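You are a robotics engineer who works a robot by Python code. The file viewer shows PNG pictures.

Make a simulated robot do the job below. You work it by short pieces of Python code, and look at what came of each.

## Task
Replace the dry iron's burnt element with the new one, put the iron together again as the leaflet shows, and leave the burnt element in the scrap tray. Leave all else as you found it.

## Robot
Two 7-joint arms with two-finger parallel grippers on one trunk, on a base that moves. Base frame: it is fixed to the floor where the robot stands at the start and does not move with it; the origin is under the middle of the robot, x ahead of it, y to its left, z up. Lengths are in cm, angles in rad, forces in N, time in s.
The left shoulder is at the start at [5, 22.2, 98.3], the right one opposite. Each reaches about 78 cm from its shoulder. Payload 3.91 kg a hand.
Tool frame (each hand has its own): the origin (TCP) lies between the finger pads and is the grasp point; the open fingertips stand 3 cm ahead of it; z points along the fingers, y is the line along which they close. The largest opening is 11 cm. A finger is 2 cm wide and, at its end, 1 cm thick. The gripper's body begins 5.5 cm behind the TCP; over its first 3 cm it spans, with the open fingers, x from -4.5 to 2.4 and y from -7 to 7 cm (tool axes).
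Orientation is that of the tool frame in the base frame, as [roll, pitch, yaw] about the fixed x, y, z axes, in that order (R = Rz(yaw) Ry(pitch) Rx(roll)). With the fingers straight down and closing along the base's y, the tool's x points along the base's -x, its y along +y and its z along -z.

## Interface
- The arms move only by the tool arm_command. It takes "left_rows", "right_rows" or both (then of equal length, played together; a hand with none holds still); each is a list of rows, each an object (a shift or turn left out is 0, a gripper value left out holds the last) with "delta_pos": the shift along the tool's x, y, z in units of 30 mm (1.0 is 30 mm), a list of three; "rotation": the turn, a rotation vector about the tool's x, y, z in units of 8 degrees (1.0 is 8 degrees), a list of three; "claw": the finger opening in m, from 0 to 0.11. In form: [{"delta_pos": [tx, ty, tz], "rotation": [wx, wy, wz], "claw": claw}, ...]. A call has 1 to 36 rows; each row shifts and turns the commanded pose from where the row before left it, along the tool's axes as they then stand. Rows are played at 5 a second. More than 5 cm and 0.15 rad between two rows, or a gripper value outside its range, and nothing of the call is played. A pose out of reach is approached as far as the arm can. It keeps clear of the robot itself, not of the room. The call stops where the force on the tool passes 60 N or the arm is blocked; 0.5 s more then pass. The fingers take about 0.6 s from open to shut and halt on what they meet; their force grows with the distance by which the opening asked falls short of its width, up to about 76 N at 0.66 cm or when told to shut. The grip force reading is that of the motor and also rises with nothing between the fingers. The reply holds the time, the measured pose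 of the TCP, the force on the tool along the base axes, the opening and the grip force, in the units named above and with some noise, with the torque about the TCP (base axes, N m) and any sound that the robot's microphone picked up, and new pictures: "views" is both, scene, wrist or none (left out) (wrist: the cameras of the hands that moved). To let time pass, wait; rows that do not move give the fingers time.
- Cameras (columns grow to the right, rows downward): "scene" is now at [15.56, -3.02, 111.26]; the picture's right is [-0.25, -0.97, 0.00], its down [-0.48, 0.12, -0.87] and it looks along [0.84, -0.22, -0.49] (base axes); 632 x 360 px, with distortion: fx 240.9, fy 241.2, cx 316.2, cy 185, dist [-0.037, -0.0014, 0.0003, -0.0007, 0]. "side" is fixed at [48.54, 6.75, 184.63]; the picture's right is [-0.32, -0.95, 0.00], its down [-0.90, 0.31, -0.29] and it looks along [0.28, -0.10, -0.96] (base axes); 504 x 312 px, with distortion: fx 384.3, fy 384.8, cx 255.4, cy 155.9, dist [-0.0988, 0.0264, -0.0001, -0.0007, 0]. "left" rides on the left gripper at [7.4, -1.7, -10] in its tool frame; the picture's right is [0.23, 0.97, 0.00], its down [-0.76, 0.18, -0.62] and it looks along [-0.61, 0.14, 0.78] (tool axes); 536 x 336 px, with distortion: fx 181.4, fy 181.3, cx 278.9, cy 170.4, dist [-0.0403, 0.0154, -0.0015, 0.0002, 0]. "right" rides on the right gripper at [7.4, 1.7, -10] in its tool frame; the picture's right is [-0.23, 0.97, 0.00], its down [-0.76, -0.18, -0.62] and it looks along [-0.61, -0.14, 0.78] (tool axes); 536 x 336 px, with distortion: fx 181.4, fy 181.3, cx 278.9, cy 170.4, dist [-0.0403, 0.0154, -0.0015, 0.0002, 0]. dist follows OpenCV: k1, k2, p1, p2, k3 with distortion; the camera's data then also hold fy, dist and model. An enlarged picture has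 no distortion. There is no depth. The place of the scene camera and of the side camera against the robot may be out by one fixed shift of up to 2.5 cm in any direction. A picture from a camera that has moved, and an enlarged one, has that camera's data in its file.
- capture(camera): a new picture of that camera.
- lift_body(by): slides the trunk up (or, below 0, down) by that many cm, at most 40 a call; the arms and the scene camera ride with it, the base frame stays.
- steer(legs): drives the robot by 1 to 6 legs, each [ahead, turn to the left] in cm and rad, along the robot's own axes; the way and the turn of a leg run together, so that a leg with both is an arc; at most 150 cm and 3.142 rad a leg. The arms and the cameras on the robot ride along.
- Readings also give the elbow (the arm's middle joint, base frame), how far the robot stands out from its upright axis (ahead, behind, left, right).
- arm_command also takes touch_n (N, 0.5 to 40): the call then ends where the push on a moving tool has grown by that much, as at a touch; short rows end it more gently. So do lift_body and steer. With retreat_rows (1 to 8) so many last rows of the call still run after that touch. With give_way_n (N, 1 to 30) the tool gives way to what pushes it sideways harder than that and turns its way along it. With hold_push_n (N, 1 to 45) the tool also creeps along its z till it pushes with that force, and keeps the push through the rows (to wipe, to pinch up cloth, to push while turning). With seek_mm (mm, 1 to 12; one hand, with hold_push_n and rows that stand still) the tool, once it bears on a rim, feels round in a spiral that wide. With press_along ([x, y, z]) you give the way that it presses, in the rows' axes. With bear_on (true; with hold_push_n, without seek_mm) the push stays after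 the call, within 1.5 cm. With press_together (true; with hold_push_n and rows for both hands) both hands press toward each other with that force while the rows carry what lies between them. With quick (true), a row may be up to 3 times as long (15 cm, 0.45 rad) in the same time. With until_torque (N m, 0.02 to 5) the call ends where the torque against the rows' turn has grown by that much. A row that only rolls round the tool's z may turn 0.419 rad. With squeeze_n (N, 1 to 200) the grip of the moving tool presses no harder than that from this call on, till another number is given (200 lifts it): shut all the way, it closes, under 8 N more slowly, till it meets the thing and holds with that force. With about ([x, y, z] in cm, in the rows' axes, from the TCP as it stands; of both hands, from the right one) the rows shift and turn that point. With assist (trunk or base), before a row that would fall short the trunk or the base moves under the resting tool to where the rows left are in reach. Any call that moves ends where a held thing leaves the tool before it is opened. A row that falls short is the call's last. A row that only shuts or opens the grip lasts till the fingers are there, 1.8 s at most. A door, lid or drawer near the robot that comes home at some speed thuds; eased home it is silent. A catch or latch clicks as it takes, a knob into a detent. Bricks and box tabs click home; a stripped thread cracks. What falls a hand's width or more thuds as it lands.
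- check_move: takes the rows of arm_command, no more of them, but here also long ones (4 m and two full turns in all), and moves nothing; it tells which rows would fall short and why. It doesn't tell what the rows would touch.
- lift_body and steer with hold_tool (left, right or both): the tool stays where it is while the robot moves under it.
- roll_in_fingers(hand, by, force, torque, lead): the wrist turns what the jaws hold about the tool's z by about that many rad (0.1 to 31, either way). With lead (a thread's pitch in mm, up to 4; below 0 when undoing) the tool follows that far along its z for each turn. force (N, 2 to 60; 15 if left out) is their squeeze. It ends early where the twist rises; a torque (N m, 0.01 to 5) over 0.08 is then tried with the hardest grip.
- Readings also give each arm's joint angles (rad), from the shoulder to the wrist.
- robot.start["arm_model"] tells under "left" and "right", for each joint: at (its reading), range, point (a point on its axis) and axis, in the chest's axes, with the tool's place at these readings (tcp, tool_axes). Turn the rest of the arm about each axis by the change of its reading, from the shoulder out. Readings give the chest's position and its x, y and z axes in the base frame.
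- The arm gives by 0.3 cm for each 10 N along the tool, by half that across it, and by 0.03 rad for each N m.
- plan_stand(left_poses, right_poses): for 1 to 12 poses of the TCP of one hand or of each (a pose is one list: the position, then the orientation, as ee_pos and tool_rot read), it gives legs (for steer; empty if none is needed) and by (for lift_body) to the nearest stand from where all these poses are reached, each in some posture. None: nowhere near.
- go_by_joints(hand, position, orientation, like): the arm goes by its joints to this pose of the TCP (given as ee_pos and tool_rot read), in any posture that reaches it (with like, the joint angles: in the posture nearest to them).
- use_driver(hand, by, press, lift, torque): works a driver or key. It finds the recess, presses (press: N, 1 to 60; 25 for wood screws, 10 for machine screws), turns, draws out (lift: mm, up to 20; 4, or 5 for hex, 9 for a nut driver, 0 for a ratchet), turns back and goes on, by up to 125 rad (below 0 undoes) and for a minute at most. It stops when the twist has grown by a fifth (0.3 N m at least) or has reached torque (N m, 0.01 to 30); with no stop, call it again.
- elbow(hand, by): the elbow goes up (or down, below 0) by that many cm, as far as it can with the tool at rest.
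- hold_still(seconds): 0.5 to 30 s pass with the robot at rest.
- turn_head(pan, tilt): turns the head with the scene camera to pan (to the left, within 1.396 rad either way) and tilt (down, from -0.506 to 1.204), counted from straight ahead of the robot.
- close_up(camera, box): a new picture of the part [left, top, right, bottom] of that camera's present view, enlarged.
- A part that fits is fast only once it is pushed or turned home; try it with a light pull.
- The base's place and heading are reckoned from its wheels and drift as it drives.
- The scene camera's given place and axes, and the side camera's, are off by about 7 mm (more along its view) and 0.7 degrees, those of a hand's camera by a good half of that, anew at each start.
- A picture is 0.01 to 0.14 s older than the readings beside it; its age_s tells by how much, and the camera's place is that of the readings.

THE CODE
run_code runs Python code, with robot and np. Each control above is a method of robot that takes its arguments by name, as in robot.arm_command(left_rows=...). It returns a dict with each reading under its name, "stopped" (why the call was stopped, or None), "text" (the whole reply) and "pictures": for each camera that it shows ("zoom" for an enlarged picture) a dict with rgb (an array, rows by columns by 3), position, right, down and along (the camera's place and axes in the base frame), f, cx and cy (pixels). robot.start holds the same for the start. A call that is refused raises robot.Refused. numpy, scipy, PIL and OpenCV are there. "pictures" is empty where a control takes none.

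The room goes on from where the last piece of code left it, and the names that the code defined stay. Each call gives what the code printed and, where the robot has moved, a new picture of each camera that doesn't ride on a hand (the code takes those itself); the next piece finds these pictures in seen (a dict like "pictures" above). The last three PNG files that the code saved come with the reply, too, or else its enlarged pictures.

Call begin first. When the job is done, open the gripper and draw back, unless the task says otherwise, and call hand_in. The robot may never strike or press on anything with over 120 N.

Request:
begin()

```text
The code runs in /workdir/runs/start0.
clock: 0.0
left_ee_pos: [45.59, 9.14, 102.08]
left_tool_rot: [3.141, 0.0, -3.14]
left_force: [-0.1, 0.4, -0.2]
left_torque: [0.0, -0.05, 0.01]
left_width: 11.0
left_grip_force: 0.1
left_joint angles: [1.916, 0.365, -1.307, 1.339, 1.822, -2.011, 1.075]
left_elbow: [31.46, 30.93, 108.42]
right_ee_pos: [34.23, -21.3, 96.82]
right_tool_rot: [3.14, 0.0, 3.141]
right_force: [-0.8, 0.4, 0.1]
right_torque: [-0.01, -0.01, 0.03]
right_width: 11.0
right_grip_force: 0.1
right_joint angles: [1.773, 0.923, -1.159, 2.033, -1.175, 2.011, -1.915]
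right_elbow: [24.06, -44.94, 102.99]
trunk travel left (down, up): [-22.5, 25.7]
robot x, y, heading: [0.03, -0.59, -0.001]
stands out: [50.3, 29.3, 38.0, 51.7]
chest position: [-0.0, 0.0, 98.33]
chest axes: [[1.0, 0.0, 0.0], [0.0, 1.0, 0.0], [0.0, 0.0, 1.0]]
head pan, tilt: [-0.257, 0.515]
at 0 s; pictures: scene, side
```

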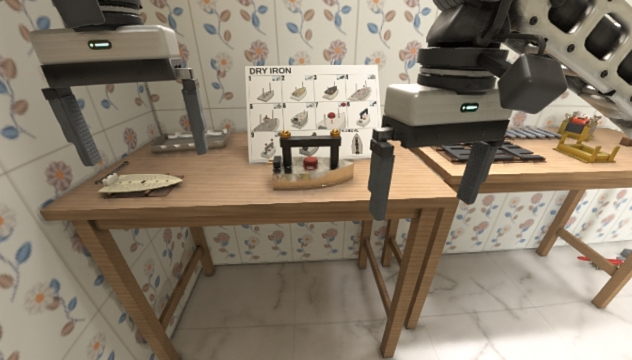

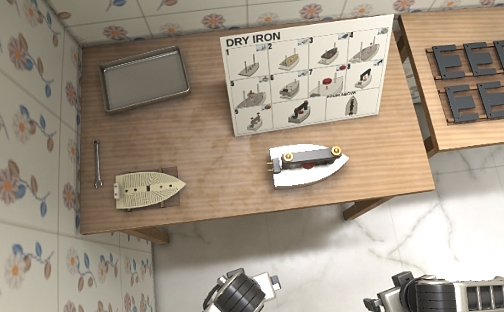

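```python
from PIL import Image
import cv2
def save(p,name):
    Image.fromarray(p['rgb'] if isinstance(p,dict) else p).save(name)
r=robot.close_up(camera='scene',box=[240,60,390,170]); save(r['pictures']['zoom'],'a.png'); print(r['text'])
r=robot.close_up(camera='side',box=[215,10,405,140]); save(r['pictures']['zoom'],'b.png')
r=robot.close_up(camera='side',box=[255,130,365,200]); save(r['pictures']['zoom'],'c.png')
print(robot.start.keys()); print(robot.start['arm_model'])
```

```text
3.20 times; it has an f, cx and cy of its own
dict_keys(['stopped', 'text', 'clock', 'left_ee_pos', 'left_tool_rot', 'left_force', 'left_torque', 'left_width', 'left_grip_force', 'left_joint angles', 'left_elbow', 'right_ee_pos', 'right_tool_rot', 'right_force', 'right_torque', 'right_width', 'right_grip_force', 'right_joint angles', 'right_elbow', 'trunk travel left (down, up)', 'robot x, y, heading', 'stands out', 'chest position', 'chest axes', 'head pan, tilt', 'pictures', 'arm_model'])
{'left': {'at': [1.91655, 0.36408, -1.30673, 1.33902, 1.82212, -2.0101, 1.07495], 'range': [[-1.15192, 2.96706], [-0.40143, 2.56563], [-2.56563, 2.56563], [0.03491, 2.51327], [-2.86234, 2.86234], [-2.00713, 2.00713], [-3.00197, 3.00197]], 'point': [[5.0, 15.78, 0.0], [5.0, 22.22, 0.0], [12.85, 25.4, 2.83], [31.63, 31.02, 10.15], [37.21, 24.79, 14.52], [45.64, 9.2, 22.84], [45.64, 9.2, 17.34]], 'axis': [[0.0, -1.0, 0.0], [-0.3389, 0.0, 0.9408], [-0.8791, -0.3561, -0.3167], [0.4146, -0.2438, -0.8767], [-0.4307, 0.7961, -0.4251], [-0.8795, -0.4758, 0.0], [0.0001, -0.0002, 1.0]], 'slides': [False, False, False, False, False, False, False], 'tcp': [45.64, 9.2, 3.84], 'tool_axes': [[-1.0, 0.0, 0.0001], [0.0, 1.0, 0.0002], [-0.0001, 0.0002, -1.0]]}, 'right': {'at': [1.77256, 0.92363, -1.15942, 2.03418, -1.17461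, 2.00992, -1.9148], 'range': [[-1.15192, 2.96706], [-0.40143, 2.56563], [-2.56563, 2.56563], [0.03491, 2.51327], [-2.86234, 2.86234], [-2.00713, 2.00713], [-3.00197, 3.00197]], 'point': [[5.0, -15.78, 0.0], [5.0, -22.22, 0.0], [10.27, -29.35, 1.08], [23.85, -44.86, 4.67], [28.29, -37.95, 9.31], [34.27, -21.29, 17.68], [34.27, -21.28, 12.18]], 'axis': [[0.0, -1.0, 0.0], [0.2004, 0.0, -0.9797], [0.5907, -0.7978, 0.1208], [-0.4963, -0.2411, 0.834], [0.3052, 0.8509, 0.4276], [-0.9413, 0.3375, 0.0002], [0.0007, 0.0025, -1.0]], 'slides': [False, False, False, False, False, False, False], 'tcp': [34.28, -21.24, -1.32], 'tool_axes': [[-1.0, 0.0003, -0.0007], [0.0003, 1.0, 0.0025], [0.0007, 0.0025, -1.0]]}}
at 0 s; pictures: a.png, b.png, c.png
```

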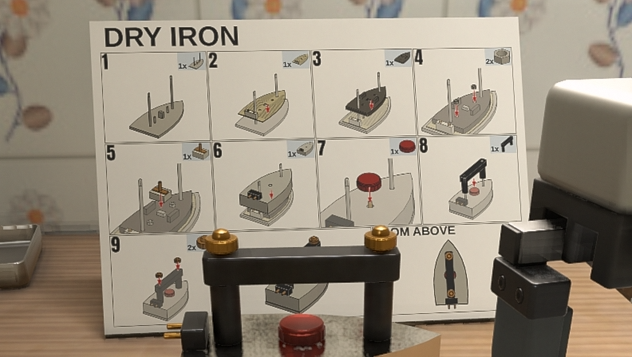

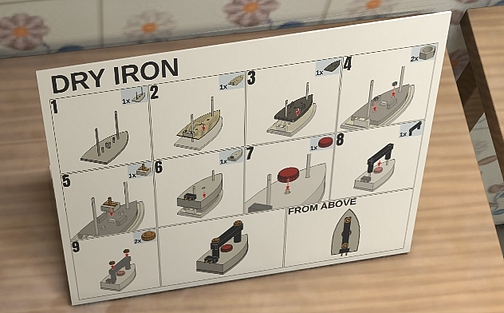

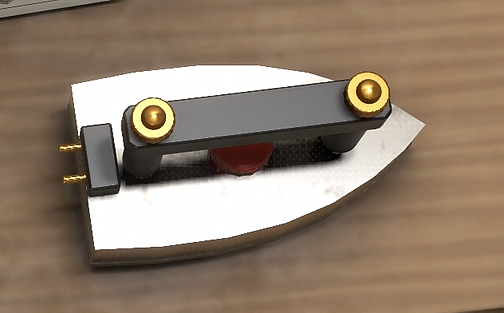

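```python
def zoom(cam,box):
    return robot.close_up(camera=cam,box=[float(b) for b in box])['pictures']['zoom']
def grid(ims,cols,name):
    h=max(i.shape[0] for i in ims); w=max(i.shape[1] for i in ims)
    rows=(len(ims)+cols-1)//cols
    G=np.zeros((h*rows,w*cols,3),np.uint8)
    for k,i in enumerate(ims):
        G[(k//cols)*h:(k//cols)*h+i.shape[0],(k%cols)*w:(k%cols)*w+i.shape[1]]=i
    Image.fromarray(G).save(name)
ims=[zoom('scene',b)['rgb'] for b in ([245,72,315,106],[312,72,382,106],[245,100,315,134],[312,100,382,134])]
grid(ims,2,'a.png')
ims=[zoom('side',b)['rgb'] for b in ([220,35,310,90],[305,25,395,80],[225,70,315,135],[305,60,395,125])]
grid(ims,2,'b.png')
ims=[zoom('side',b)['rgb'] for b in ([85,135,195,215],[90,40,200,115])]+[zoom('scene',b)['rgb'] for b in ([85,150,195,205],[260,122,370,200])]
grid(ims,2,'c.png')
```

```text
at 0 s; pictures: a.png, b.png, c.png
```

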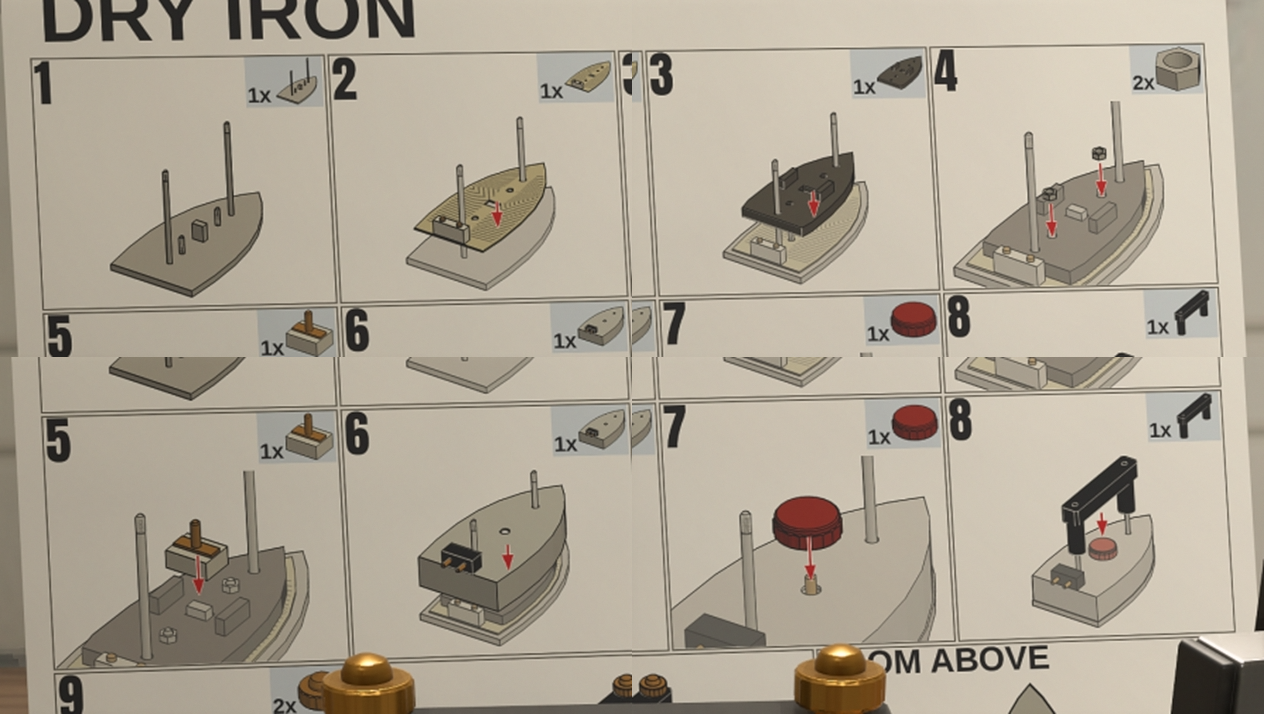

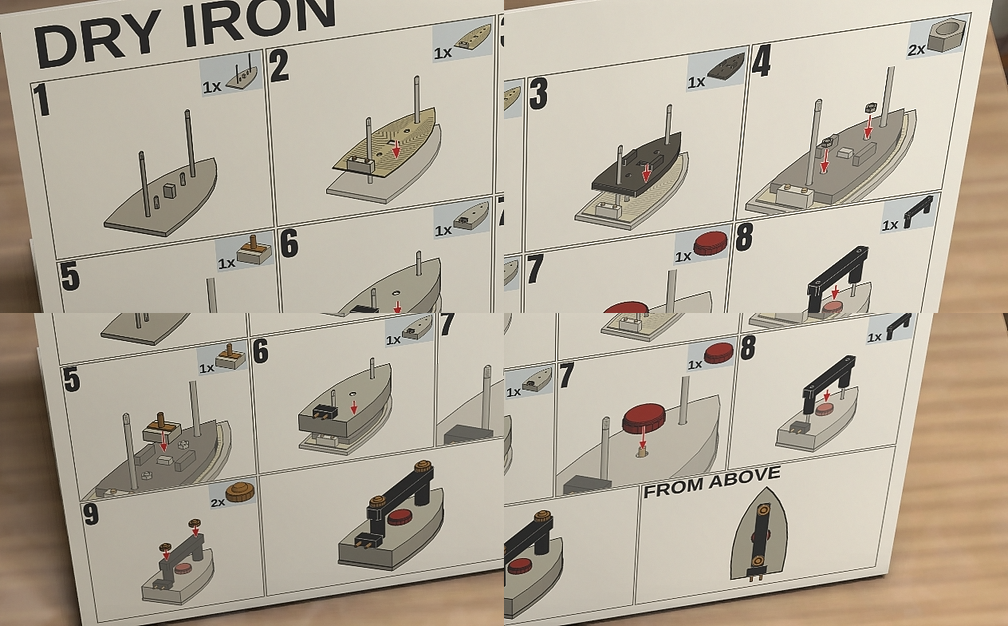

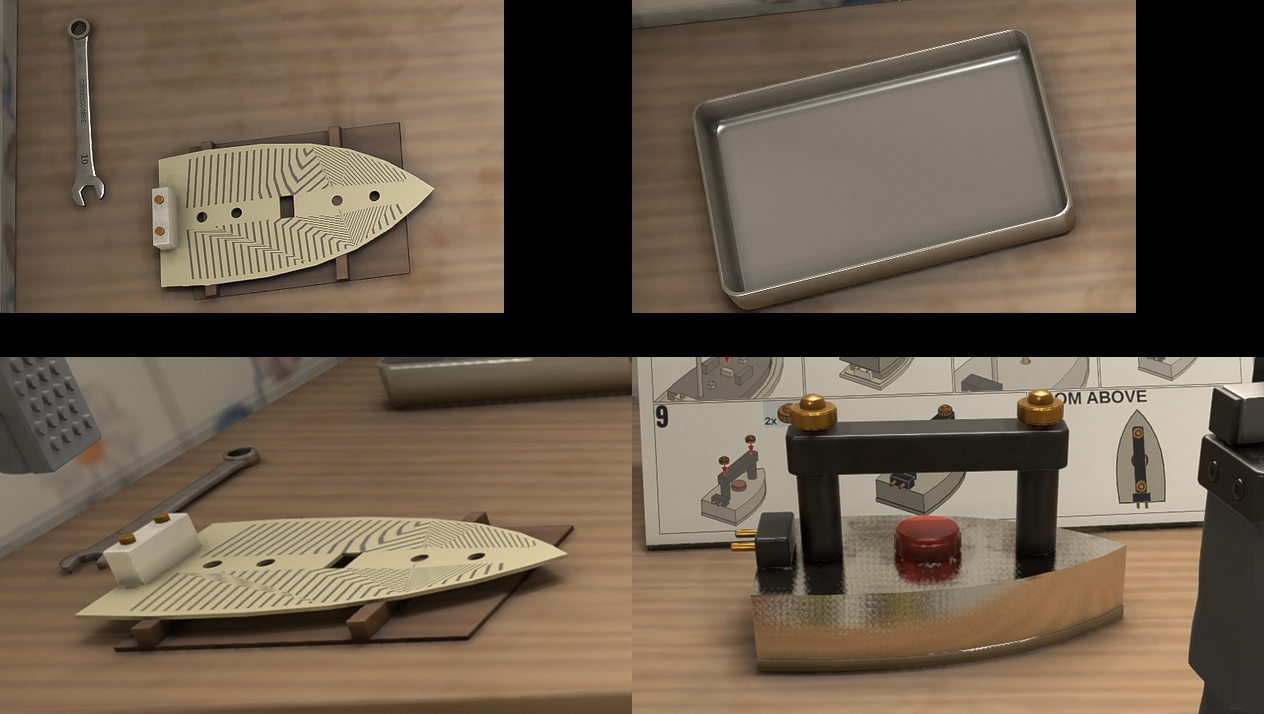

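```python
from scipy.spatial.transform import Rotation as Rot
import time
def ray(p,u,v):
    f=p['f']; fy=p.get('fy',f)
    if 'dist' in p and p['dist'] is not None and np.any(p['dist']):
        K=np.array([[f,0,p['cx']],[0,fy,p['cy']],[0,0,1.]])
        x,y=cv2.undistortPoints(np.array([[[u,v]]],float),K,np.array(p['dist'],float))[0,0]
    else: x=(u-p['cx'])/f; y=(v-p['cy'])/fy
    d=np.array(p['right'])*x+np.array(p['down'])*y+np.array(p['along'])
    return np.array(p['position'],float),d/np.linalg.norm(d)
def tri(*obs):
    A=np.zeros((3,3));b=np.zeros(3);L=[]
    for p,u,v in obs:
        o,d=ray(p,u,v);M=np.eye(3)-np.outer(d,d);A+=M;b+=M@o;L.append((o,M))
    X=np.linalg.solve(A,b)
    return X,[round(float(np.linalg.norm(M@(X-o))),2) for o,M in L]
def onz(p,u,v,z):
    o,d=ray(p,u,v);return o+d*(z-o[2])/d[2]
def proj(p,X):
    X=np.array(X,float)-np.array(p['position'])
    c=np.array([X@np.array(p['right']),X@np.array(p['down']),X@np.array(p['along'])])
    x,y=c[0]/c[2],c[1]/c[2]
    if 'dist' in p and p['dist'] is not None:
        k1,k2,p1,p2,k3=p['dist'];r2=x*x+y*y;k=1+k1*r2+k2*r2*r2+k3*r2**3
        x,y=x*k+2*p1*x*y+p2*(r2+2*x*x),y*k+p1*(r2+2*y*y)+2*p2*x*y
    return np.array([p['cx']+p['f']*x,p['cy']+p.get('fy',p['f'])*y])
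np.set_printoptions(precision=3,suppress=True)
s1=zoom('scene',[260,122,370,200]); d1=zoom('side',[255,130,365,200])
s2=zoom('scene',[85,150,195,205]); d2=zoom('side',[85,135,195,215])
print({k:v for k,v in s1.items() if k!='rgb'})
print('nut rear',tri((s1,181,44),(d1,153,117)))
print('nut front',tri((s1,408,40),(d1,367,91)))
print('tip cover',tri((s1,494,189),(d1,425,124)))
print('cover corner',tri((s1,120,237),(d1,91,250)))
print('el tip',tri((s2,567,197),(d2,434,189)))
print('el corner',tri((s2,77,257),(d2,162,286)))
print('el h1',tri((s2,212,207),(d2,202,217)))
print('el h4',tri((s2,477,199),(d2,374,196)))
print('spanner ring',tri((s2,241,98),(d2,79,28)))
print('board corner',tri((s2,471,281),(d2,410,273)))
S0=robot.start['pictures']
print('table corner', tri((S0['scene'],41,208),(S0['side'],81,232)),tri((S0['scene'],459,197),(S0['side'],436,190)))
print('leaflet',tri((S0['scene'],249,164),(S0['side'],235,137)),tri((S0['scene'],246,65),(S0['side'],220,36)),tri((S0['scene'],380,65),(S0['side'],394,14)))
```

```text
{'position': array([ 15.56,  -3.02, 111.26]), 'right': array([-0.253, -0.967,  0.   ]), 'down': array([-0.476,  0.125, -0.87 ]), 'along': array([ 0.842, -0.22 , -0.492]), 'f': 1100.1, 'cx': 321.3, 'cy': 288.7, 'age_s': 0.088}
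nut rear (array([ 72.253, -10.093,  93.959]), [0.14, 0.14])
nut front (array([ 69.773, -21.876,  94.009]), [0.08, 0.08])
tip cover (array([ 68.731, -27.115,  85.25 ]), [0.03, 0.03])
cover corner (array([67.968, -5.513, 85.236]), [0.34, 0.34])
el tip (array([77.201, 16.93 , 81.644]), [0.24, 0.24])
el corner (array([76.76 , 36.887, 81.569]), [0.28, 0.28])
el h1 (array([80.652, 33.148, 81.522]), [0.23, 0.23])
el h4 (array([78.122, 21.107, 81.619]), [0.27, 0.27])
spanner ring (array([98.1  , 38.879, 80.301]), [0.22, 0.22])
board corner (array([72.246, 20.281, 80.398]), [0.32, 0.32])
table corner (array([73.907, 48.259, 80.473]), [0.22, 0.22]) (array([ 52.941, -48.08 ,  81.121]), [0.24, 0.24])
leaflet (array([86.205, -0.03 , 80.429]), [0.08, 0.08]) (array([101.74 ,  -2.771, 107.246]), [0.1, 0.1]) (array([ 94.51 , -45.154, 107.049]), [0.13, 0.13])
at 0 s; pictures: 018_zoom.png, 019_zoom.png, 020_zoom.png
```

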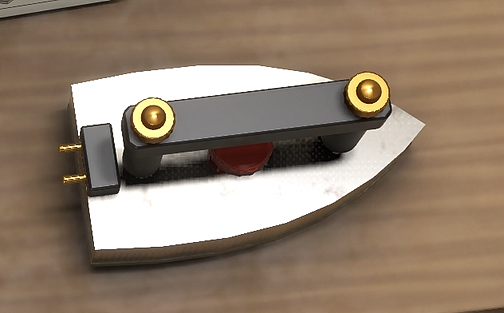

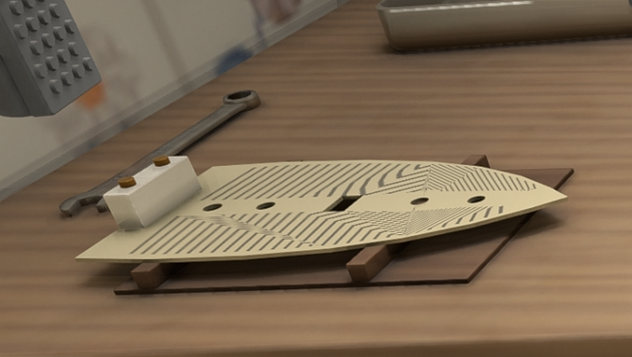

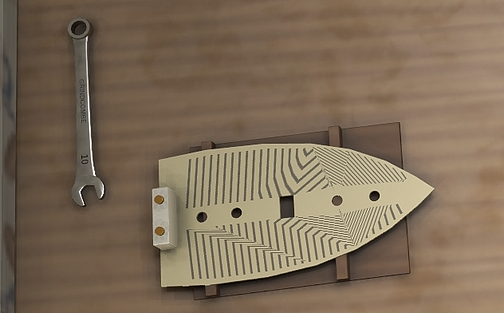

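```python
r=robot.lift_body(by=20); print(r['text'])
r=robot.turn_head(pan=0,tilt=1.2); a=r['pictures']['scene']; print({k:v for k,v in a.items() if k!='rgb'})
l=robot.capture(camera='left')['pictures']['left']; rr=robot.capture(camera='right')['pictures']['right']
grid([l['rgb'],rr['rgb']],2,'a.png')
print({k:v for k,v in l.items() if k!='rgb'})
```

```text
clock: 3.1
left_ee_pos: [45.66, 9.26, 122.16]
left_tool_rot: [3.141, 0.0, -3.14]
left_force: [0.4, -0.7, 0.9]
left_torque: [0.0, -0.03, -0.02]
left_width: 11.0
left_grip_force: 0.1
left_joint angles: [1.916, 0.365, -1.307, 1.34, 1.822, -2.009, 1.075]
left_elbow: [31.53, 31.05, 128.62]
right_ee_pos: [34.28, -21.19, 116.85]
right_tool_rot: [3.139, 0.0, 3.141]
right_force: [0.3, -0.3, 0.6]
right_torque: [0.02, 0.01, 0.02]
right_width: 11.0
right_grip_force: 0.1
right_joint angles: [1.772, 0.923, -1.159, 2.035, -1.175, 2.009, -1.915]
right_elbow: [23.74, -44.88, 122.98]
trunk travel left (down, up): [-42.5, 5.7]
robot x, y, heading: [0.03, -0.59, -0.001]
stands out: [50.3, 29.3, 38.0, 51.7]
chest position: [0.03, 0.09, 118.19]
chest axes: [[1.0, 0.0, -0.0001], [0.0, 1.0, 0.0], [0.0001, 0.0, 1.0]]
head pan, tilt: [-0.257, 0.515]
{'position': array([ 10.77,   0.01, 124.54]), 'right': array([ 0.001, -1.   ,  0.   ]), 'down': array([-0.933, -0.001, -0.361]), 'along': array([ 0.361,  0.   , -0.933]), 'f': 240.9, 'cx': 316.2, 'cy': 185.0, 'fy': 241.2, 'dist': array([-0.037, -0.001,  0.   , -0.001,  0.   ]), 'model': 'radial', 'age_s': 0.101}
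{'position': array([ 38.09,   7.53, 132.14]), 'right': array([-0.228,  0.974,  0.002]), 'down': array([0.763, 0.177, 0.622]), 'along': array([ 0.605,  0.143, -0.783]), 'f': 181.4, 'cx': 278.9, 'cy': 170.4, 'fy': 181.3, 'dist': array([-0.04 ,  0.015, -0.002,  0.   ,  0.   ]), 'model': 'radial', 'age_s': 0.085}
at 5 s; pictures: scene, side, a.png
```

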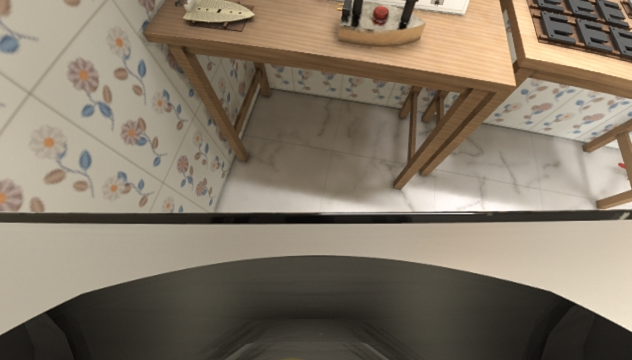

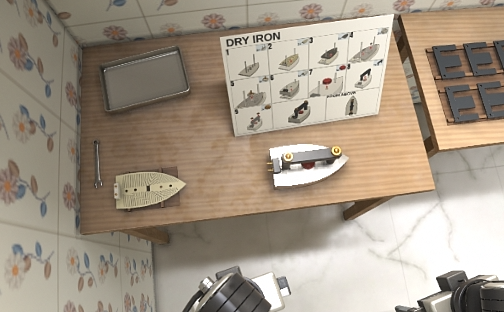

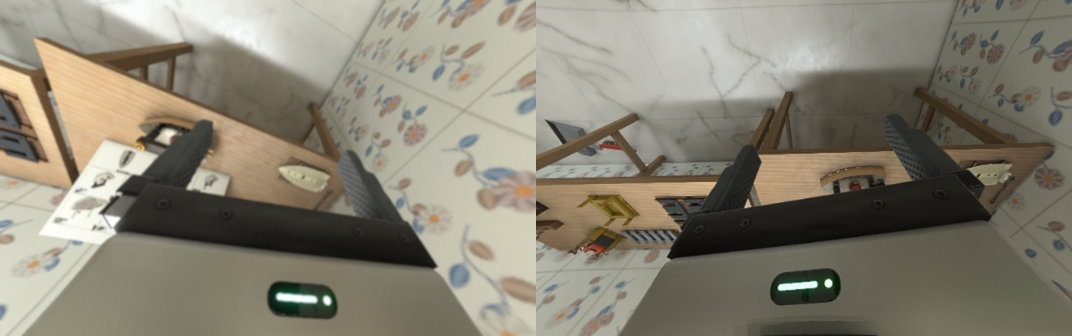

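```python
r=robot.capture(camera='left'); print(r.keys()); print(r['text'])
r=robot.hold_still(seconds=0.5); print(r.keys())
P=[]
for i in range(8):
    r=robot.hold_still(seconds=0.5); P.append(list(r['left_ee_pos'])+list(r['left_tool_rot'])+list(r['left_force'])+list(r['left_torque']))
print(np.array(P))
P=[]
for i in range(5):
    r=robot.capture(camera='left')['pictures']['left']; P.append(list(r['position'])+list(r['along']))
print(np.array(P))
```

```text
dict_keys(['stopped', 'text', 'taken', 'pictures'])
taken
dict_keys(['stopped', 'text', 'clock', 'left_ee_pos', 'left_tool_rot', 'left_force', 'left_mean force', 'left_torque', 'left_width', 'left_grip_force', 'left_joint angles', 'left_elbow', 'right_ee_pos', 'right_tool_rot', 'right_force', 'right_mean force', 'right_torque', 'right_width', 'right_grip_force', 'right_joint angles', 'right_elbow', 'trunk travel left (down, up)', 'robot x, y, heading', 'stands out', 'chest position', 'chest axes', 'head pan, tilt', 'pictures'])
[[ 45.63    9.19  122.13    3.141   0.     -3.14    0.5     0.9     0.3
    0.01    0.      0.03 ]
 [ 45.62    9.19  122.14    3.141   0.     -3.14   -0.1     0.     -0.3
    0.01    0.02   -0.04 ]
 [ 45.62    9.19  122.14    3.141   0.     -3.14    0.     -0.6    -0.3
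    0.03   -0.01    0.   ]
 [ 45.62    9.19  122.14    3.141   0.     -3.14    0.4     0.1    -0.6
    0.04    0.03    0.   ]
 [ 45.62    9.19  122.14    3.141   0.     -3.14    0.9    -0.1     0.3
    0.01    0.      0.   ]
 [ 45.62    9.19  122.14    3.141   0.     -3.14    0.5    -0.2     1.4
   -0.01    0.      0.02 ]
 [ 45.62    9.19  122.14    3.141   0.     -3.14   -0.3     0.      1.1
    0.01   -0.02    0.01 ]
 [ 45.62    9.19  122.14    3.141   0.     -3.14    0.6    -0.4     1.1
   -0.01    0.     -0.01 ]]
[[ 38.09    7.53  132.16    0.605   0.143  -0.783]
 [ 38.09    7.53  132.16    0.605   0.143  -0.783]
 [ 38.09    7.53  132.16    0.605   0.143  -0.783]
 [ 38.09    7.53  132.16    0.605   0.143  -0.783]
 [ 38.09    7.53  132.16    0.605   0.143  -0.783]]
at 9 s; pictures: scene, side
```

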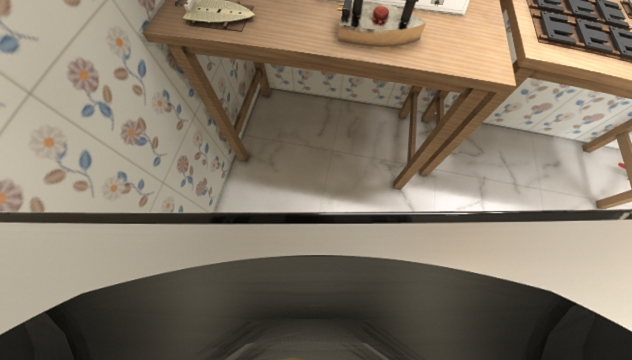

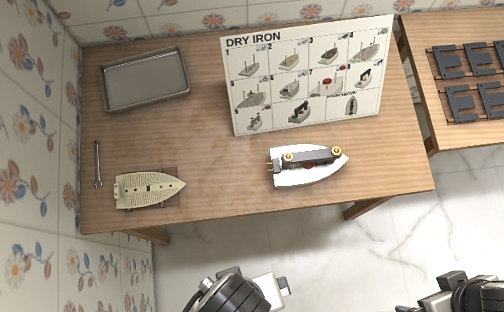

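```python
ST={}
def upd(r):
    ST.clear(); ST.update({k:v for k,v in r.items() if k!='pictures'}); return r
def rd(t=0.5): return upd(robot.hold_still(seconds=t))
def Rm(rpy): return Rot.from_euler('xyz',rpy).as_matrix()
def Rz(a): return Rot.from_rotvec([0,0,a]).as_matrix()
def Ry(a): return Rot.from_rotvec([0,a,0]).as_matrix()
def Rx(a): return Rot.from_rotvec([a,0,0]).as_matrix()
D0=np.diag([-1.,1,-1])
def down(yaw): return Rz(yaw)@D0
def pose(h): return np.array(ST[h+'_ee_pos'],float),Rm(ST[h+'_tool_rot'])
def yawof(R):
    M=R@D0; return float(np.arctan2(M[1,0],M[0,0]))
def mkrows(p0,R0,p1,R1,step=2.5,rstep=0.12,n=None,claw=None,rv=None):
    if rv is None: rv=Rot.from_matrix(R0.T@R1).as_rotvec()
    if n is None: n=max(1,int(np.ceil(max(np.linalg.norm(p1-p0)/step,np.linalg.norm(rv)/rstep))))
    rows=[];R=R0.copy();dR=Rot.from_rotvec(rv/n).as_matrix()
    for i in range(n):
        row={'delta_pos':[float(x) for x in R.T@(p1-p0)/n/3.0],'rotation':[float(x) for x in rv/n/np.radians(8)]}
        if claw is not None: row['claw']=float(claw)/100
        rows.append(row);R=R@dR
    return rows
def show(h,r=None):
    p,R=pose(h)
    print(h,'p',p,'yaw %.3f'%yawof(R),'z',R[:,2],'F',ST.get(h+'_mean force',ST[h+'_force']),'T',ST[h+'_torque'],'w',ST[h+'_width'],'g',ST[h+'_grip_force'],'stop',ST['stopped'],[ (k,v) for k,v in ST.items() if 'sound' in k or 'heard' in k])
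def cmd(h,rows,**kw):
    for i in range(0,len(rows),36):
        r=upd(robot.arm_command(**{h+'_rows':rows[i:i+36]},**kw))
        if r['stopped']: break
    return r
def move(h,p=None,R=None,step=2.5,rstep=0.12,claw=None,n=None,quiet=False,rv=None,**kw):
    p0,R0=pose(h)
    p=p0 if p is None else np.array(p,float); R=R0 if R is None else R
    r=cmd(h,mkrows(p0,R0,p,R,step,rstep,n,claw,rv),**kw)
    if not quiet or r['stopped']: show(h)
    return r
def rel(h,d,**kw): return move(h,pose(h)[0]+np.array(d,float),**kw)
def chk(h,p,R,rv=None):
    p0,R0=pose(h); rows=mkrows(p0,R0,np.array(p,float),R,step=4,rstep=0.14,rv=rv)
    if len(rows)>36: rows=mkrows(p0,R0,np.array(p,float),R,n=36,rv=rv)
    print(robot.check_move(**{h+'_rows':rows})['text'])
def grip(h,w,**kw):
    r=upd(robot.arm_command(**{h+'_rows':[{'claw':w/100}]+[{}]*2},**kw)); show(h); return r
def cap(c): return robot.capture(camera=c)['pictures'][c]
rd()
chk('left',[45,15,120],down(-2.6))
chk('left',[45,15,120],down(2.6))
chk('right',[40,-21,117],down(2.6))
chk('right',[40,-21,117],down(-2.6))
```

```text
every row is in reach
left hand would fall short: row 19 (row 19: joint 3, 7 at its end (1 is at the shoulder); short by 0.3 cm and 0.14 rad; another posture of the arm reaches the last pose; with assist the robot looks for a place from which the rows are in reach)
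right hand would fall short: row 8, 9, 10, 11, 12, 13, 14, 15, 16, 17, 18, 19 (row 8: joint 6, 7 at its end (1 is at the shoulder); short by 0.2 cm and 0.052 rad; another posture of the arm reaches the last pose; with assist the robot looks for a place from which the rows are in reach)
every row is in reach
at 10 s; pictures: scene, side
```

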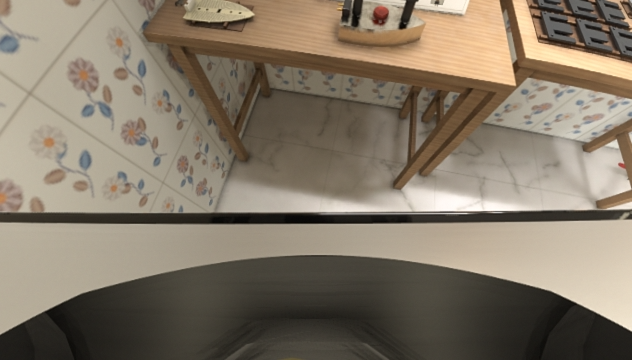

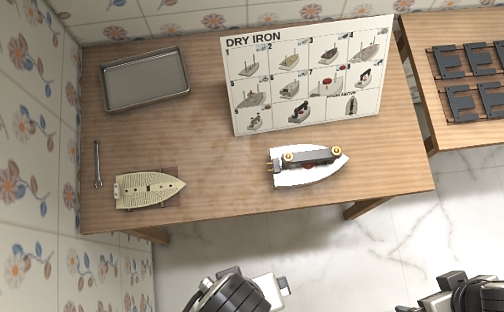

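```python
move('left',[42,22,112],down(-2.0)); print(ST['left_joint angles'],ST['stands out'])
l=cap('left'); Image.fromarray(l['rgb']).resize((1072,672)).save('a.png')
```

```text
left p [ 42.06  22.03 111.76] yaw -2.005 z [-0.002 -0.002 -1.   ] F [0.6, -0.6, -0.7] T [0.0, 0.01, 0.0] w 11.0 g 0.1 stop None []
[1.836, 0.885, -1.494, 1.82, 1.81, -1.799, -1.033] [48.9, 29.3, 50.4, 51.7]
at 13 s; pictures: scene, side, a.png
```

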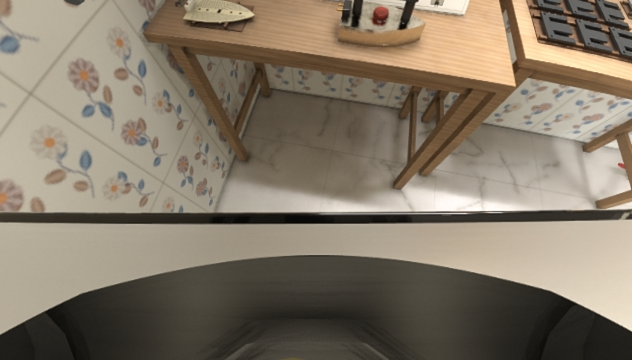

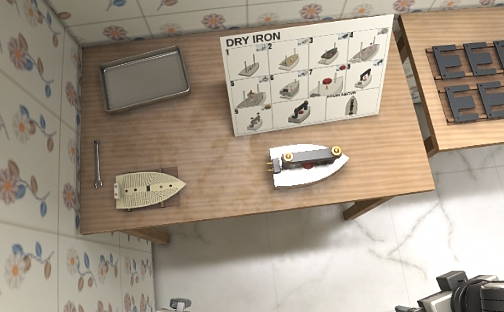

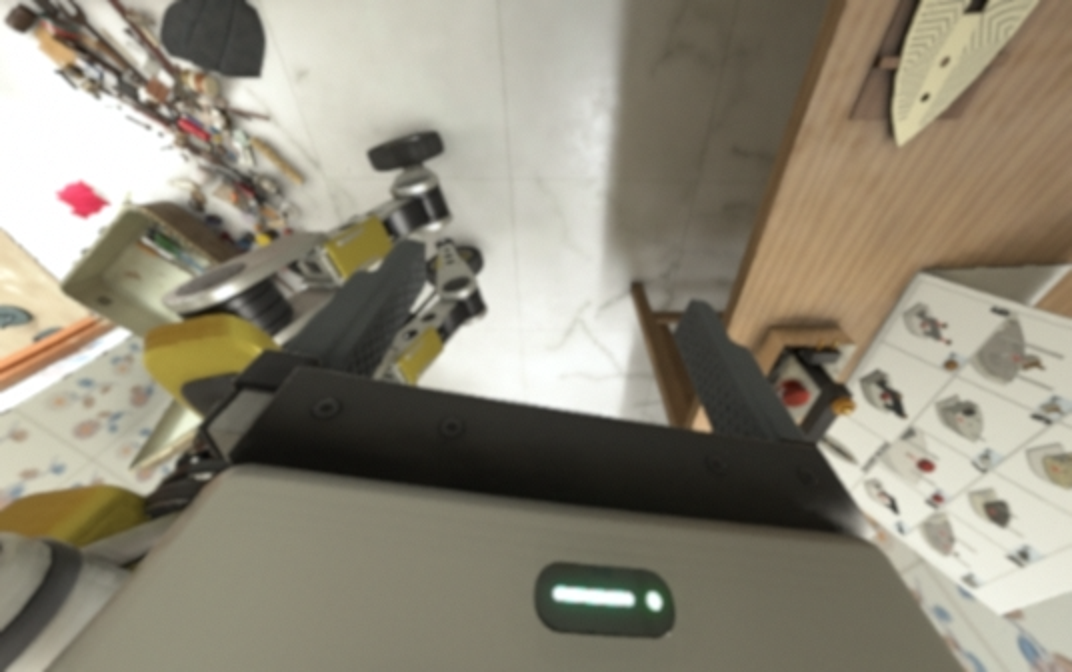

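```python
TH=-0.214
def tf(X): return Rz(-TH)@np.array(X)
print('wheel',onz(l,202,75,10),onz(l,228,130,10))
sd=S0['side']
for n,(u,v) in dict(fl=(81,232),bl=(80,46),fr=(436,190),ring=(96.5,142),jaw=(98,186),t1=(100,66),t2=(177,47),t3=(189,90),t4=(107,111)).items():
    print(n,tf(onz(sd,u,v,80.3)))
for X in ([86.2,0,80.4],[101.7,-2.8,107.2],[94.5,-45.1,107],[72.25,-10.09,94],[69.77,-21.88,94],[80.65,33.15,81.5],[78.12,21.1,81.6]): print(tf(X))
a=zoom('side',[40,100,140,240]); save(a,'a.png')
r=robot.turn_head(pan=0.5,tilt=0.7)
```

```text
wheel [-3.009 17.88  10.   ] [ -1.141 -16.975  10.   ]
fl [61.837 63.09  80.3  ]
bl [121.06   64.794  80.3  ]
fr [ 61.984 -36.408  80.3  ]
ring [87.515 58.76  80.3  ]
jaw [74.259 58.258 80.3  ]
t1 [112.764  58.057  80.3  ]
t2 [116.411  33.547  80.3  ]
t3 [100.877  30.654  80.3  ]
t4 [97.025 55.663 80.3  ]
[84.234 18.306 80.4  ]
[ 99.975  18.862 107.2  ]
[101.922 -24.002 107.   ]
[72.745  5.484 94.   ]
[72.825 -6.564 94.   ]
[71.77  49.521 81.5  ]
[71.857 37.209 81.6  ]
at 15 s; pictures: scene, side, a.png
```

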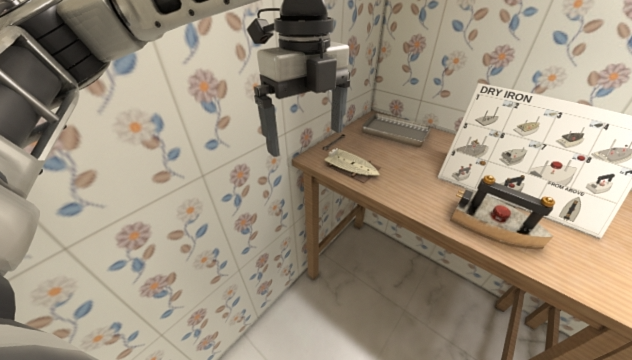

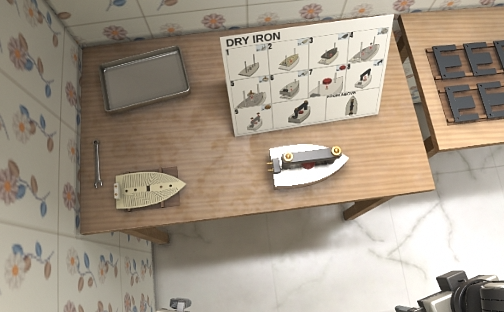

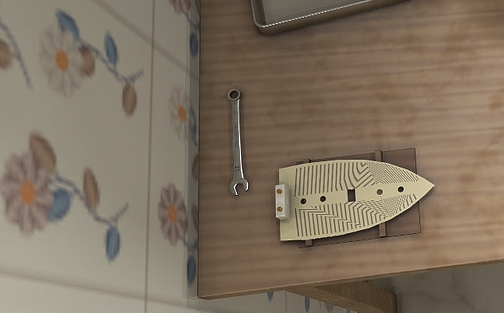

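```python
rd()
move('left',[38,20,114],down(0))
r=upd(robot.steer(legs=[[0,-0.11],[33,0],[0,-0.103]])); print(r['text'])
r=upd(robot.turn_head(pan=0,tilt=0.75))
```

```text
left p [ 37.94  19.94 113.97] yaw -0.001 z [ 0.002 -0.002 -1.   ] F [0.0, 0.3, 0.0] T [-0.04, 0.0, 0.02] w 11.0 g 0.1 stop None []
clock: 22.4
left_ee_pos: [73.45, 7.24, 114.17]
left_tool_rot: [-3.141, 0.002, 2.914]
left_force: [-0.6, 0.3, -0.7]
left_torque: [-0.03, -0.02, -0.02]
left_width: 11.0
left_grip_force: 0.1
left_joint angles: [2.044, 0.89, -1.632, 1.948, 1.962, -1.742, 1.079]
left_elbow: [63.9, 34.27, 127.5]
right_ee_pos: [60.68, -32.19, 117.0]
right_tool_rot: [3.138, 0.001, 2.919]
right_force: [0.9, 0.6, 0.9]
right_torque: [-0.03, 0.01, -0.01]
right_width: 11.0
right_grip_force: 0.0
right_joint angles: [1.77, 0.925, -1.159, 2.037, -1.176, 2.009, -1.915]
right_elbow: [45.27, -52.97, 123.15]
trunk travel left (down, up): [-42.6, 5.7]
robot x, y, heading: [31.64, -4.11, -0.218]
stands out: [42.6, 29.3, 50.3, 51.7]
chest position: [31.94, -3.82, 118.34]
chest axes: [[0.9751, -0.2216, 0.0001], [0.2216, 0.9751, -0.0003], [0.0, 0.0003, 1.0]]
head pan, tilt: [0.497, 0.702]
at 24 s; pictures: scene, side
```

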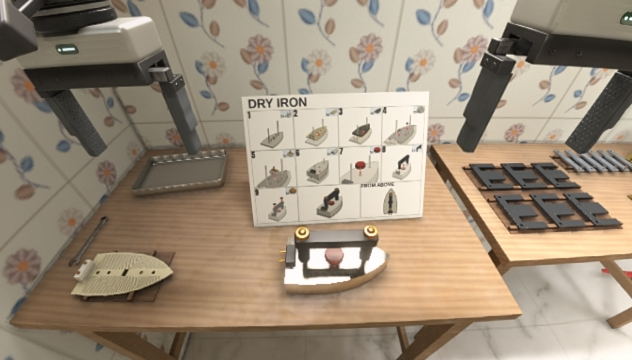

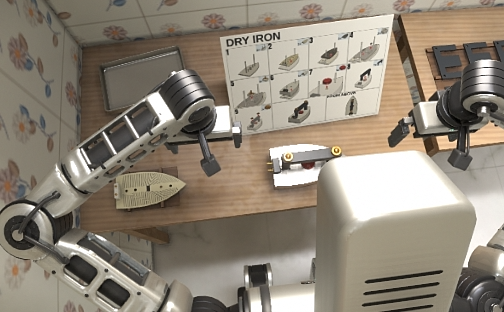

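```python
W=Rz(-TH)
def pose(h): return W@np.array(ST[h+'_ee_pos'],float),W@Rm(ST[h+'_tool_rot'])
def force(h): return W@np.array(ST.get(h+'_mean force',ST[h+'_force']),float)
def torque(h): return W@np.array(ST[h+'_torque'],float)
KNOWN=set(ST.keys())|{'left_mean force','right_mean force'}
def show(h,r=None):
    p,R=pose(h)
    ex={k:v for k,v in ST.items() if k not in KNOWN}
    print(h,'p',np.round(p,2),'yaw %.3f'%yawof(R),'z',R[:,2],'F',np.round(force(h),1),'T',np.round(torque(h),2),'w',ST[h+'_width'],'g',ST[h+'_grip_force'],'el',np.round(W@np.array(ST[h+'_elbow']),0),'stop',ST['stopped'],ex if ex else '')
    ln=[x for x in ST['text'].split('\n') if x.split(':')[0] not in KNOWN]
    if ln: print('   ',ln)
def conv(p):
    q=dict(p)
    for k in ('position','right','down','along'): q[k]=W@np.array(p[k],float)
    return q
def cap(c): return conv(robot.capture(camera=c)['pictures'][c])
def zoom(cam,box): return conv(robot.close_up(camera=cam,box=[float(b) for b in box])['pictures']['zoom'])
SZ={'left':(536,336),'right':(536,336),'scene':(632,360),'side':(504,312)}
F0={'left':(181.4,278.9,170.4),'right':(181.4,278.9,170.4),'scene':(240.9,316.2,185),'side':(384.3,255.4,155.9)}
def hires(cam,box,s):
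    # stitched pinhole picture of box (nominal pinhole px) at s times
    w,h=SZ[cam];f0,cx0,cy0=F0[cam]
    f=f0*s;cx=(cx0-box[0])*s;cy=(cy0-box[1])*s
    Wd,Ht=int((box[2]-box[0])*s),int((box[3]-box[1])*s)
    out=np.zeros((Ht,Wd,3),np.uint8);done=np.zeros((Ht,Wd),bool)
    tw,th=w/s,h/s
    nx=max(1,int(np.ceil((box[2]-box[0]-tw)/(tw*0.92)))+1);ny=max(1,int(np.ceil((box[3]-box[1]-th)/(th*0.92)))+1)
    xs=np.linspace(box[0],box[2]-tw,nx) if nx>1 else [(box[0]+box[2]-tw)/2]
    ys=np.linspace(box[1],box[3]-th,ny) if ny>1 else [(box[1]+box[3]-th)/2]
    for y in ys:
        for x in xs:
            x=min(max(x,0),w-tw);y=min(max(y,0),h-th)
            z=zoom(cam,[x,y,x+tw,y+th]);k=f/z['f']
            M=np.array([[k,0,cx-k*z['cx']],[0,k,cy-k*z['cy']]])
            im=cv2.warpAffine(z['rgb'],M,(Wd,Ht),flags=cv2.INTER_CUBIC,borderMode=cv2.BORDER_REPLICATE)
            m=cv2.warpAffine(np.full(z['rgb'].shape[:2],255,np.uint8),M,(Wd,Ht))>254
            m&=~done;out[m]=im[m];done|=m
    q={k:z[k] for k in ('position','right','down','along')};q.update(rgb=out,f=f,cx=cx,cy=cy,cam=cam)
    if cam in('left','right'): q['tcp']=pose(cam)
    return q
rd()
chk('right',[72,-3,104],down(0))
move('right',[70,-3,105],down(0))
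rd();show('right');show('left')
t=time.time();a=hires('right',[120,0,440,220],3.5);print(time.time()-t);save(a,'a.png')
save(cv2.resize(cap('right')['rgb'],None,fx=2,fy=2),'b.png')
```

```text
every row is in reach
right p [ 69.86  -2.92 104.87] yaw -0.001 z [-0.002 -0.001 -1.   ] F [-0.2 -0.4  0.5] T [ 0.   -0.02  0.  ] w 11.0 g 0.1 el [ 64. -31. 123.] stop None {"right joints allow a turn about the tool's z of": [5.236, -1.222]}
    ["right joints allow a turn about the tool's z of: [5.236, -1.222]"]
right p [ 69.84  -2.91 104.92] yaw -0.001 z [-0.002  0.001 -1.   ] F [0.1 0.2 0. ] T [-0.03  0.    0.  ] w 11.0 g 0.1 el [ 64. -31. 122.] stop None 
left p [ 70.25  22.62 114.17] yaw -0.014 z [ 0.002 -0.001 -1.   ] F [ 0.3 -0.  -0.2] T [-0.03 -0.04  0.  ] w 11.0 g 0.1 el [ 55.  47. 127.] stop None 
8.69691801071167
at 27 s; pictures: scene, side, a.png, b.png
```

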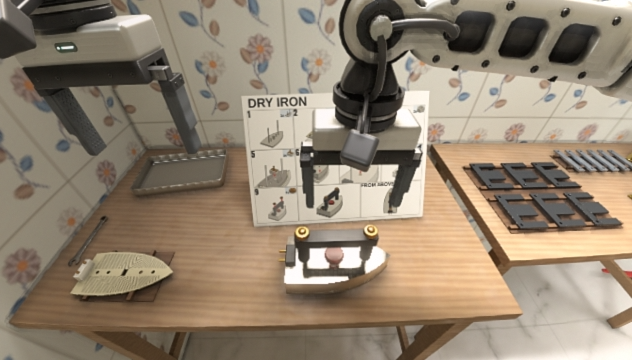

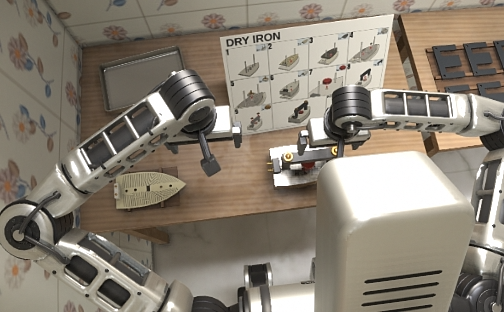

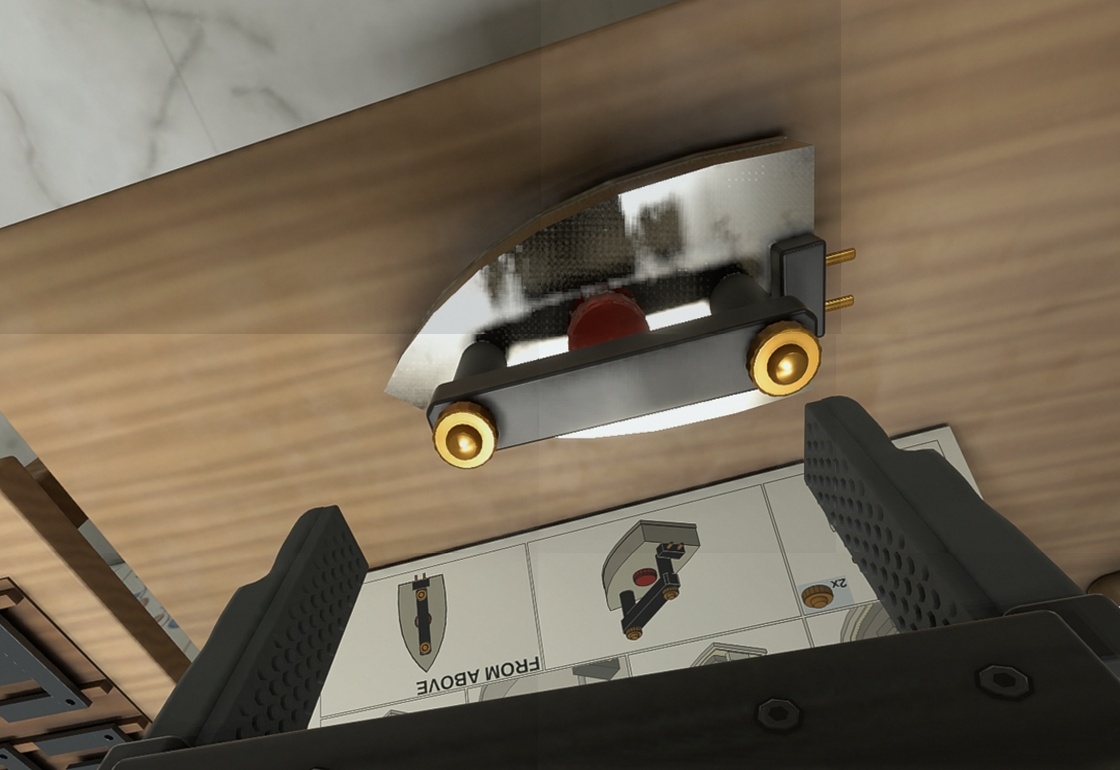

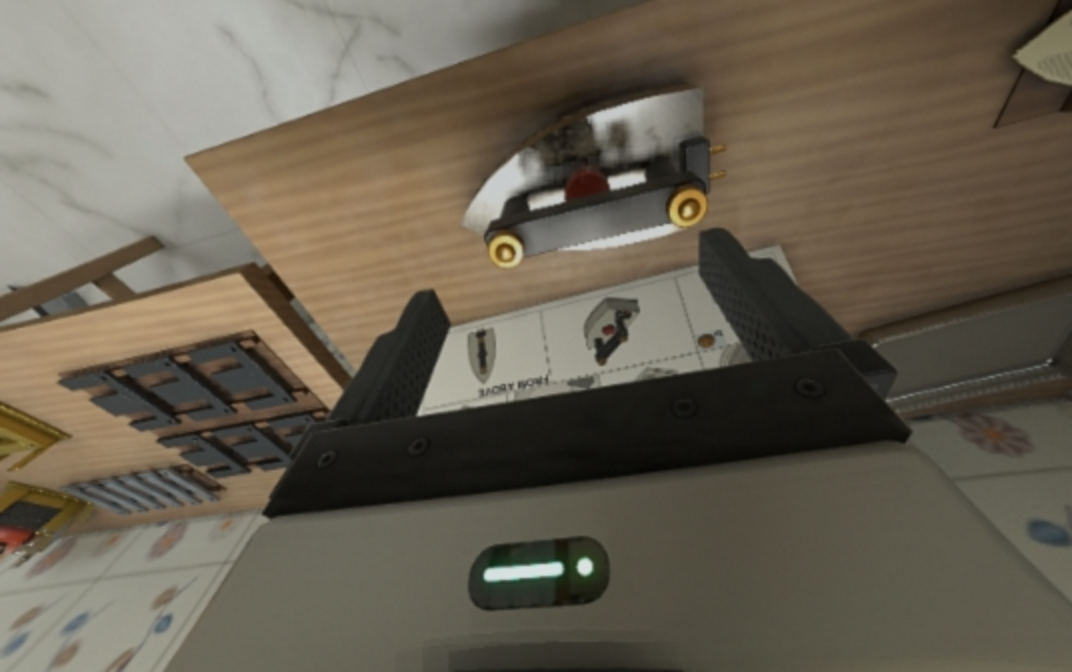

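```python
def Rt(tilt,side,spin): return Rx(side)@Ry(-tilt)@D0@Rz(spin)
def goto(h,p,R,it=1,**kw):
    r=move(h,p,R,quiet=True,**kw)
    if r['stopped']: return r
    rd()
    for i in range(it):
        p1,R1=pose(h)
        if np.linalg.norm(p1-p)<0.03 and np.linalg.norm(Rot.from_matrix(R1.T@R).as_rotvec())<0.002: break
        r=move(h,p,R,quiet=True);rd()
    return r
def okmove(h,p,R):
    p0,R0=pose(h); rows=mkrows(p0,R0,np.array(p,float),R,step=4,rstep=0.14)
    t=robot.check_move(**{h+'_rows':rows})['text']
    if 'every row' not in t: print(t)
    return 'every row' in t
CV={'right':[],'left':[]}
views=[([76,-3,105],0.5,0,0),([76,-3,105],0.5,0,-0.9),([76,-3,105],0.5,0,0.7),([76,-8,105],0.5,0.3,1.3),([76,-8,105],0.5,0.3,0.0),([77,2,105],0.5,-0.3,0.0),([82,-3,104],0.25,0,0.0),([81,-3,102],0.7,0,-0.4),([72,-3,108],0.7,0,0.5)]
for p,t,s,sp in views:
    R=Rt(t,s,sp)
    if not okmove('right',p,R): continue
    goto('right',np.array(p,float),R,it=0);rd(1.0);show('right')
    CV['right'].append(hires('right',[160,20,400,175],2.2))
grid([v['rgb'] for v in CV['right']],3,'a.png')
```

```text
right p [ 76.14  -3.01 105.26] yaw -0.002 z [ 0.477 -0.    -0.879] F [0.3 0.3 0. ] T [0.02 0.   0.02] w 11.0 g 0.0 el [ 63. -32. 124.] stop None 
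right p [ 76.    -3.11 104.84] yaw 0.965 z [ 0.483  0.001 -0.876] F [0.2 0.  0. ] T [ 0.   -0.02  0.02] w 11.0 g 0.1 el [ 63. -32. 125.] stop None 
right p [ 76.09  -2.93 104.97] yaw -0.769 z [ 0.485  0.001 -0.875] F [0.2 0.3 0.2] T [ 0.02  0.   -0.02] w 11.0 g 0.0 el [ 64. -32. 121.] stop None 
right p [ 75.86  -7.86 104.95] yaw -1.325 z [ 0.474  0.26  -0.841] F [ 0.1 -0.1  0.3] T [ 0.   -0.01  0.01] w 11.0 g 0.0 el [ 58. -40. 118.] stop None 
right p [ 76.04  -8.26 105.04] yaw -0.161 z [ 0.479  0.254 -0.84 ] F [-0.1  0.   0. ] T [0.   0.03 0.01] w 11.0 g 0.1 el [ 58. -40. 120.] stop None 
right p [ 76.95   2.02 105.08] yaw 0.153 z [ 0.48  -0.255 -0.84 ] F [ 0.3 -0.1  0.1] T [ 0.03 -0.   -0.02] w 11.0 g 0.1 el [ 66. -22. 125.] stop None 
right p [ 81.94  -3.05 104.14] yaw 0.000 z [ 0.248 -0.005 -0.969] F [0.1 0.1 0.3] T [0.   0.   0.01] w 11.0 g 0.1 el [ 65. -29. 122.] stop None 
right p [ 81.07  -2.93 101.83] yaw 0.506 z [ 0.642  0.003 -0.766] F [ 0.   0.  -0.2] T [-0.02 -0.   -0.01] w 11.0 g 0.0 el [ 64. -31. 122.] stop None 
right p [ 71.98  -3.01 107.97] yaw -0.620 z [ 0.644  0.005 -0.765] F [ 0.3 -0.  -0.1] T [-0.01  0.02 -0.01] w 11.0 g 0.1 el [ 64. -32. 122.] stop None
at 58 s; pictures: scene, side, a.png
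```

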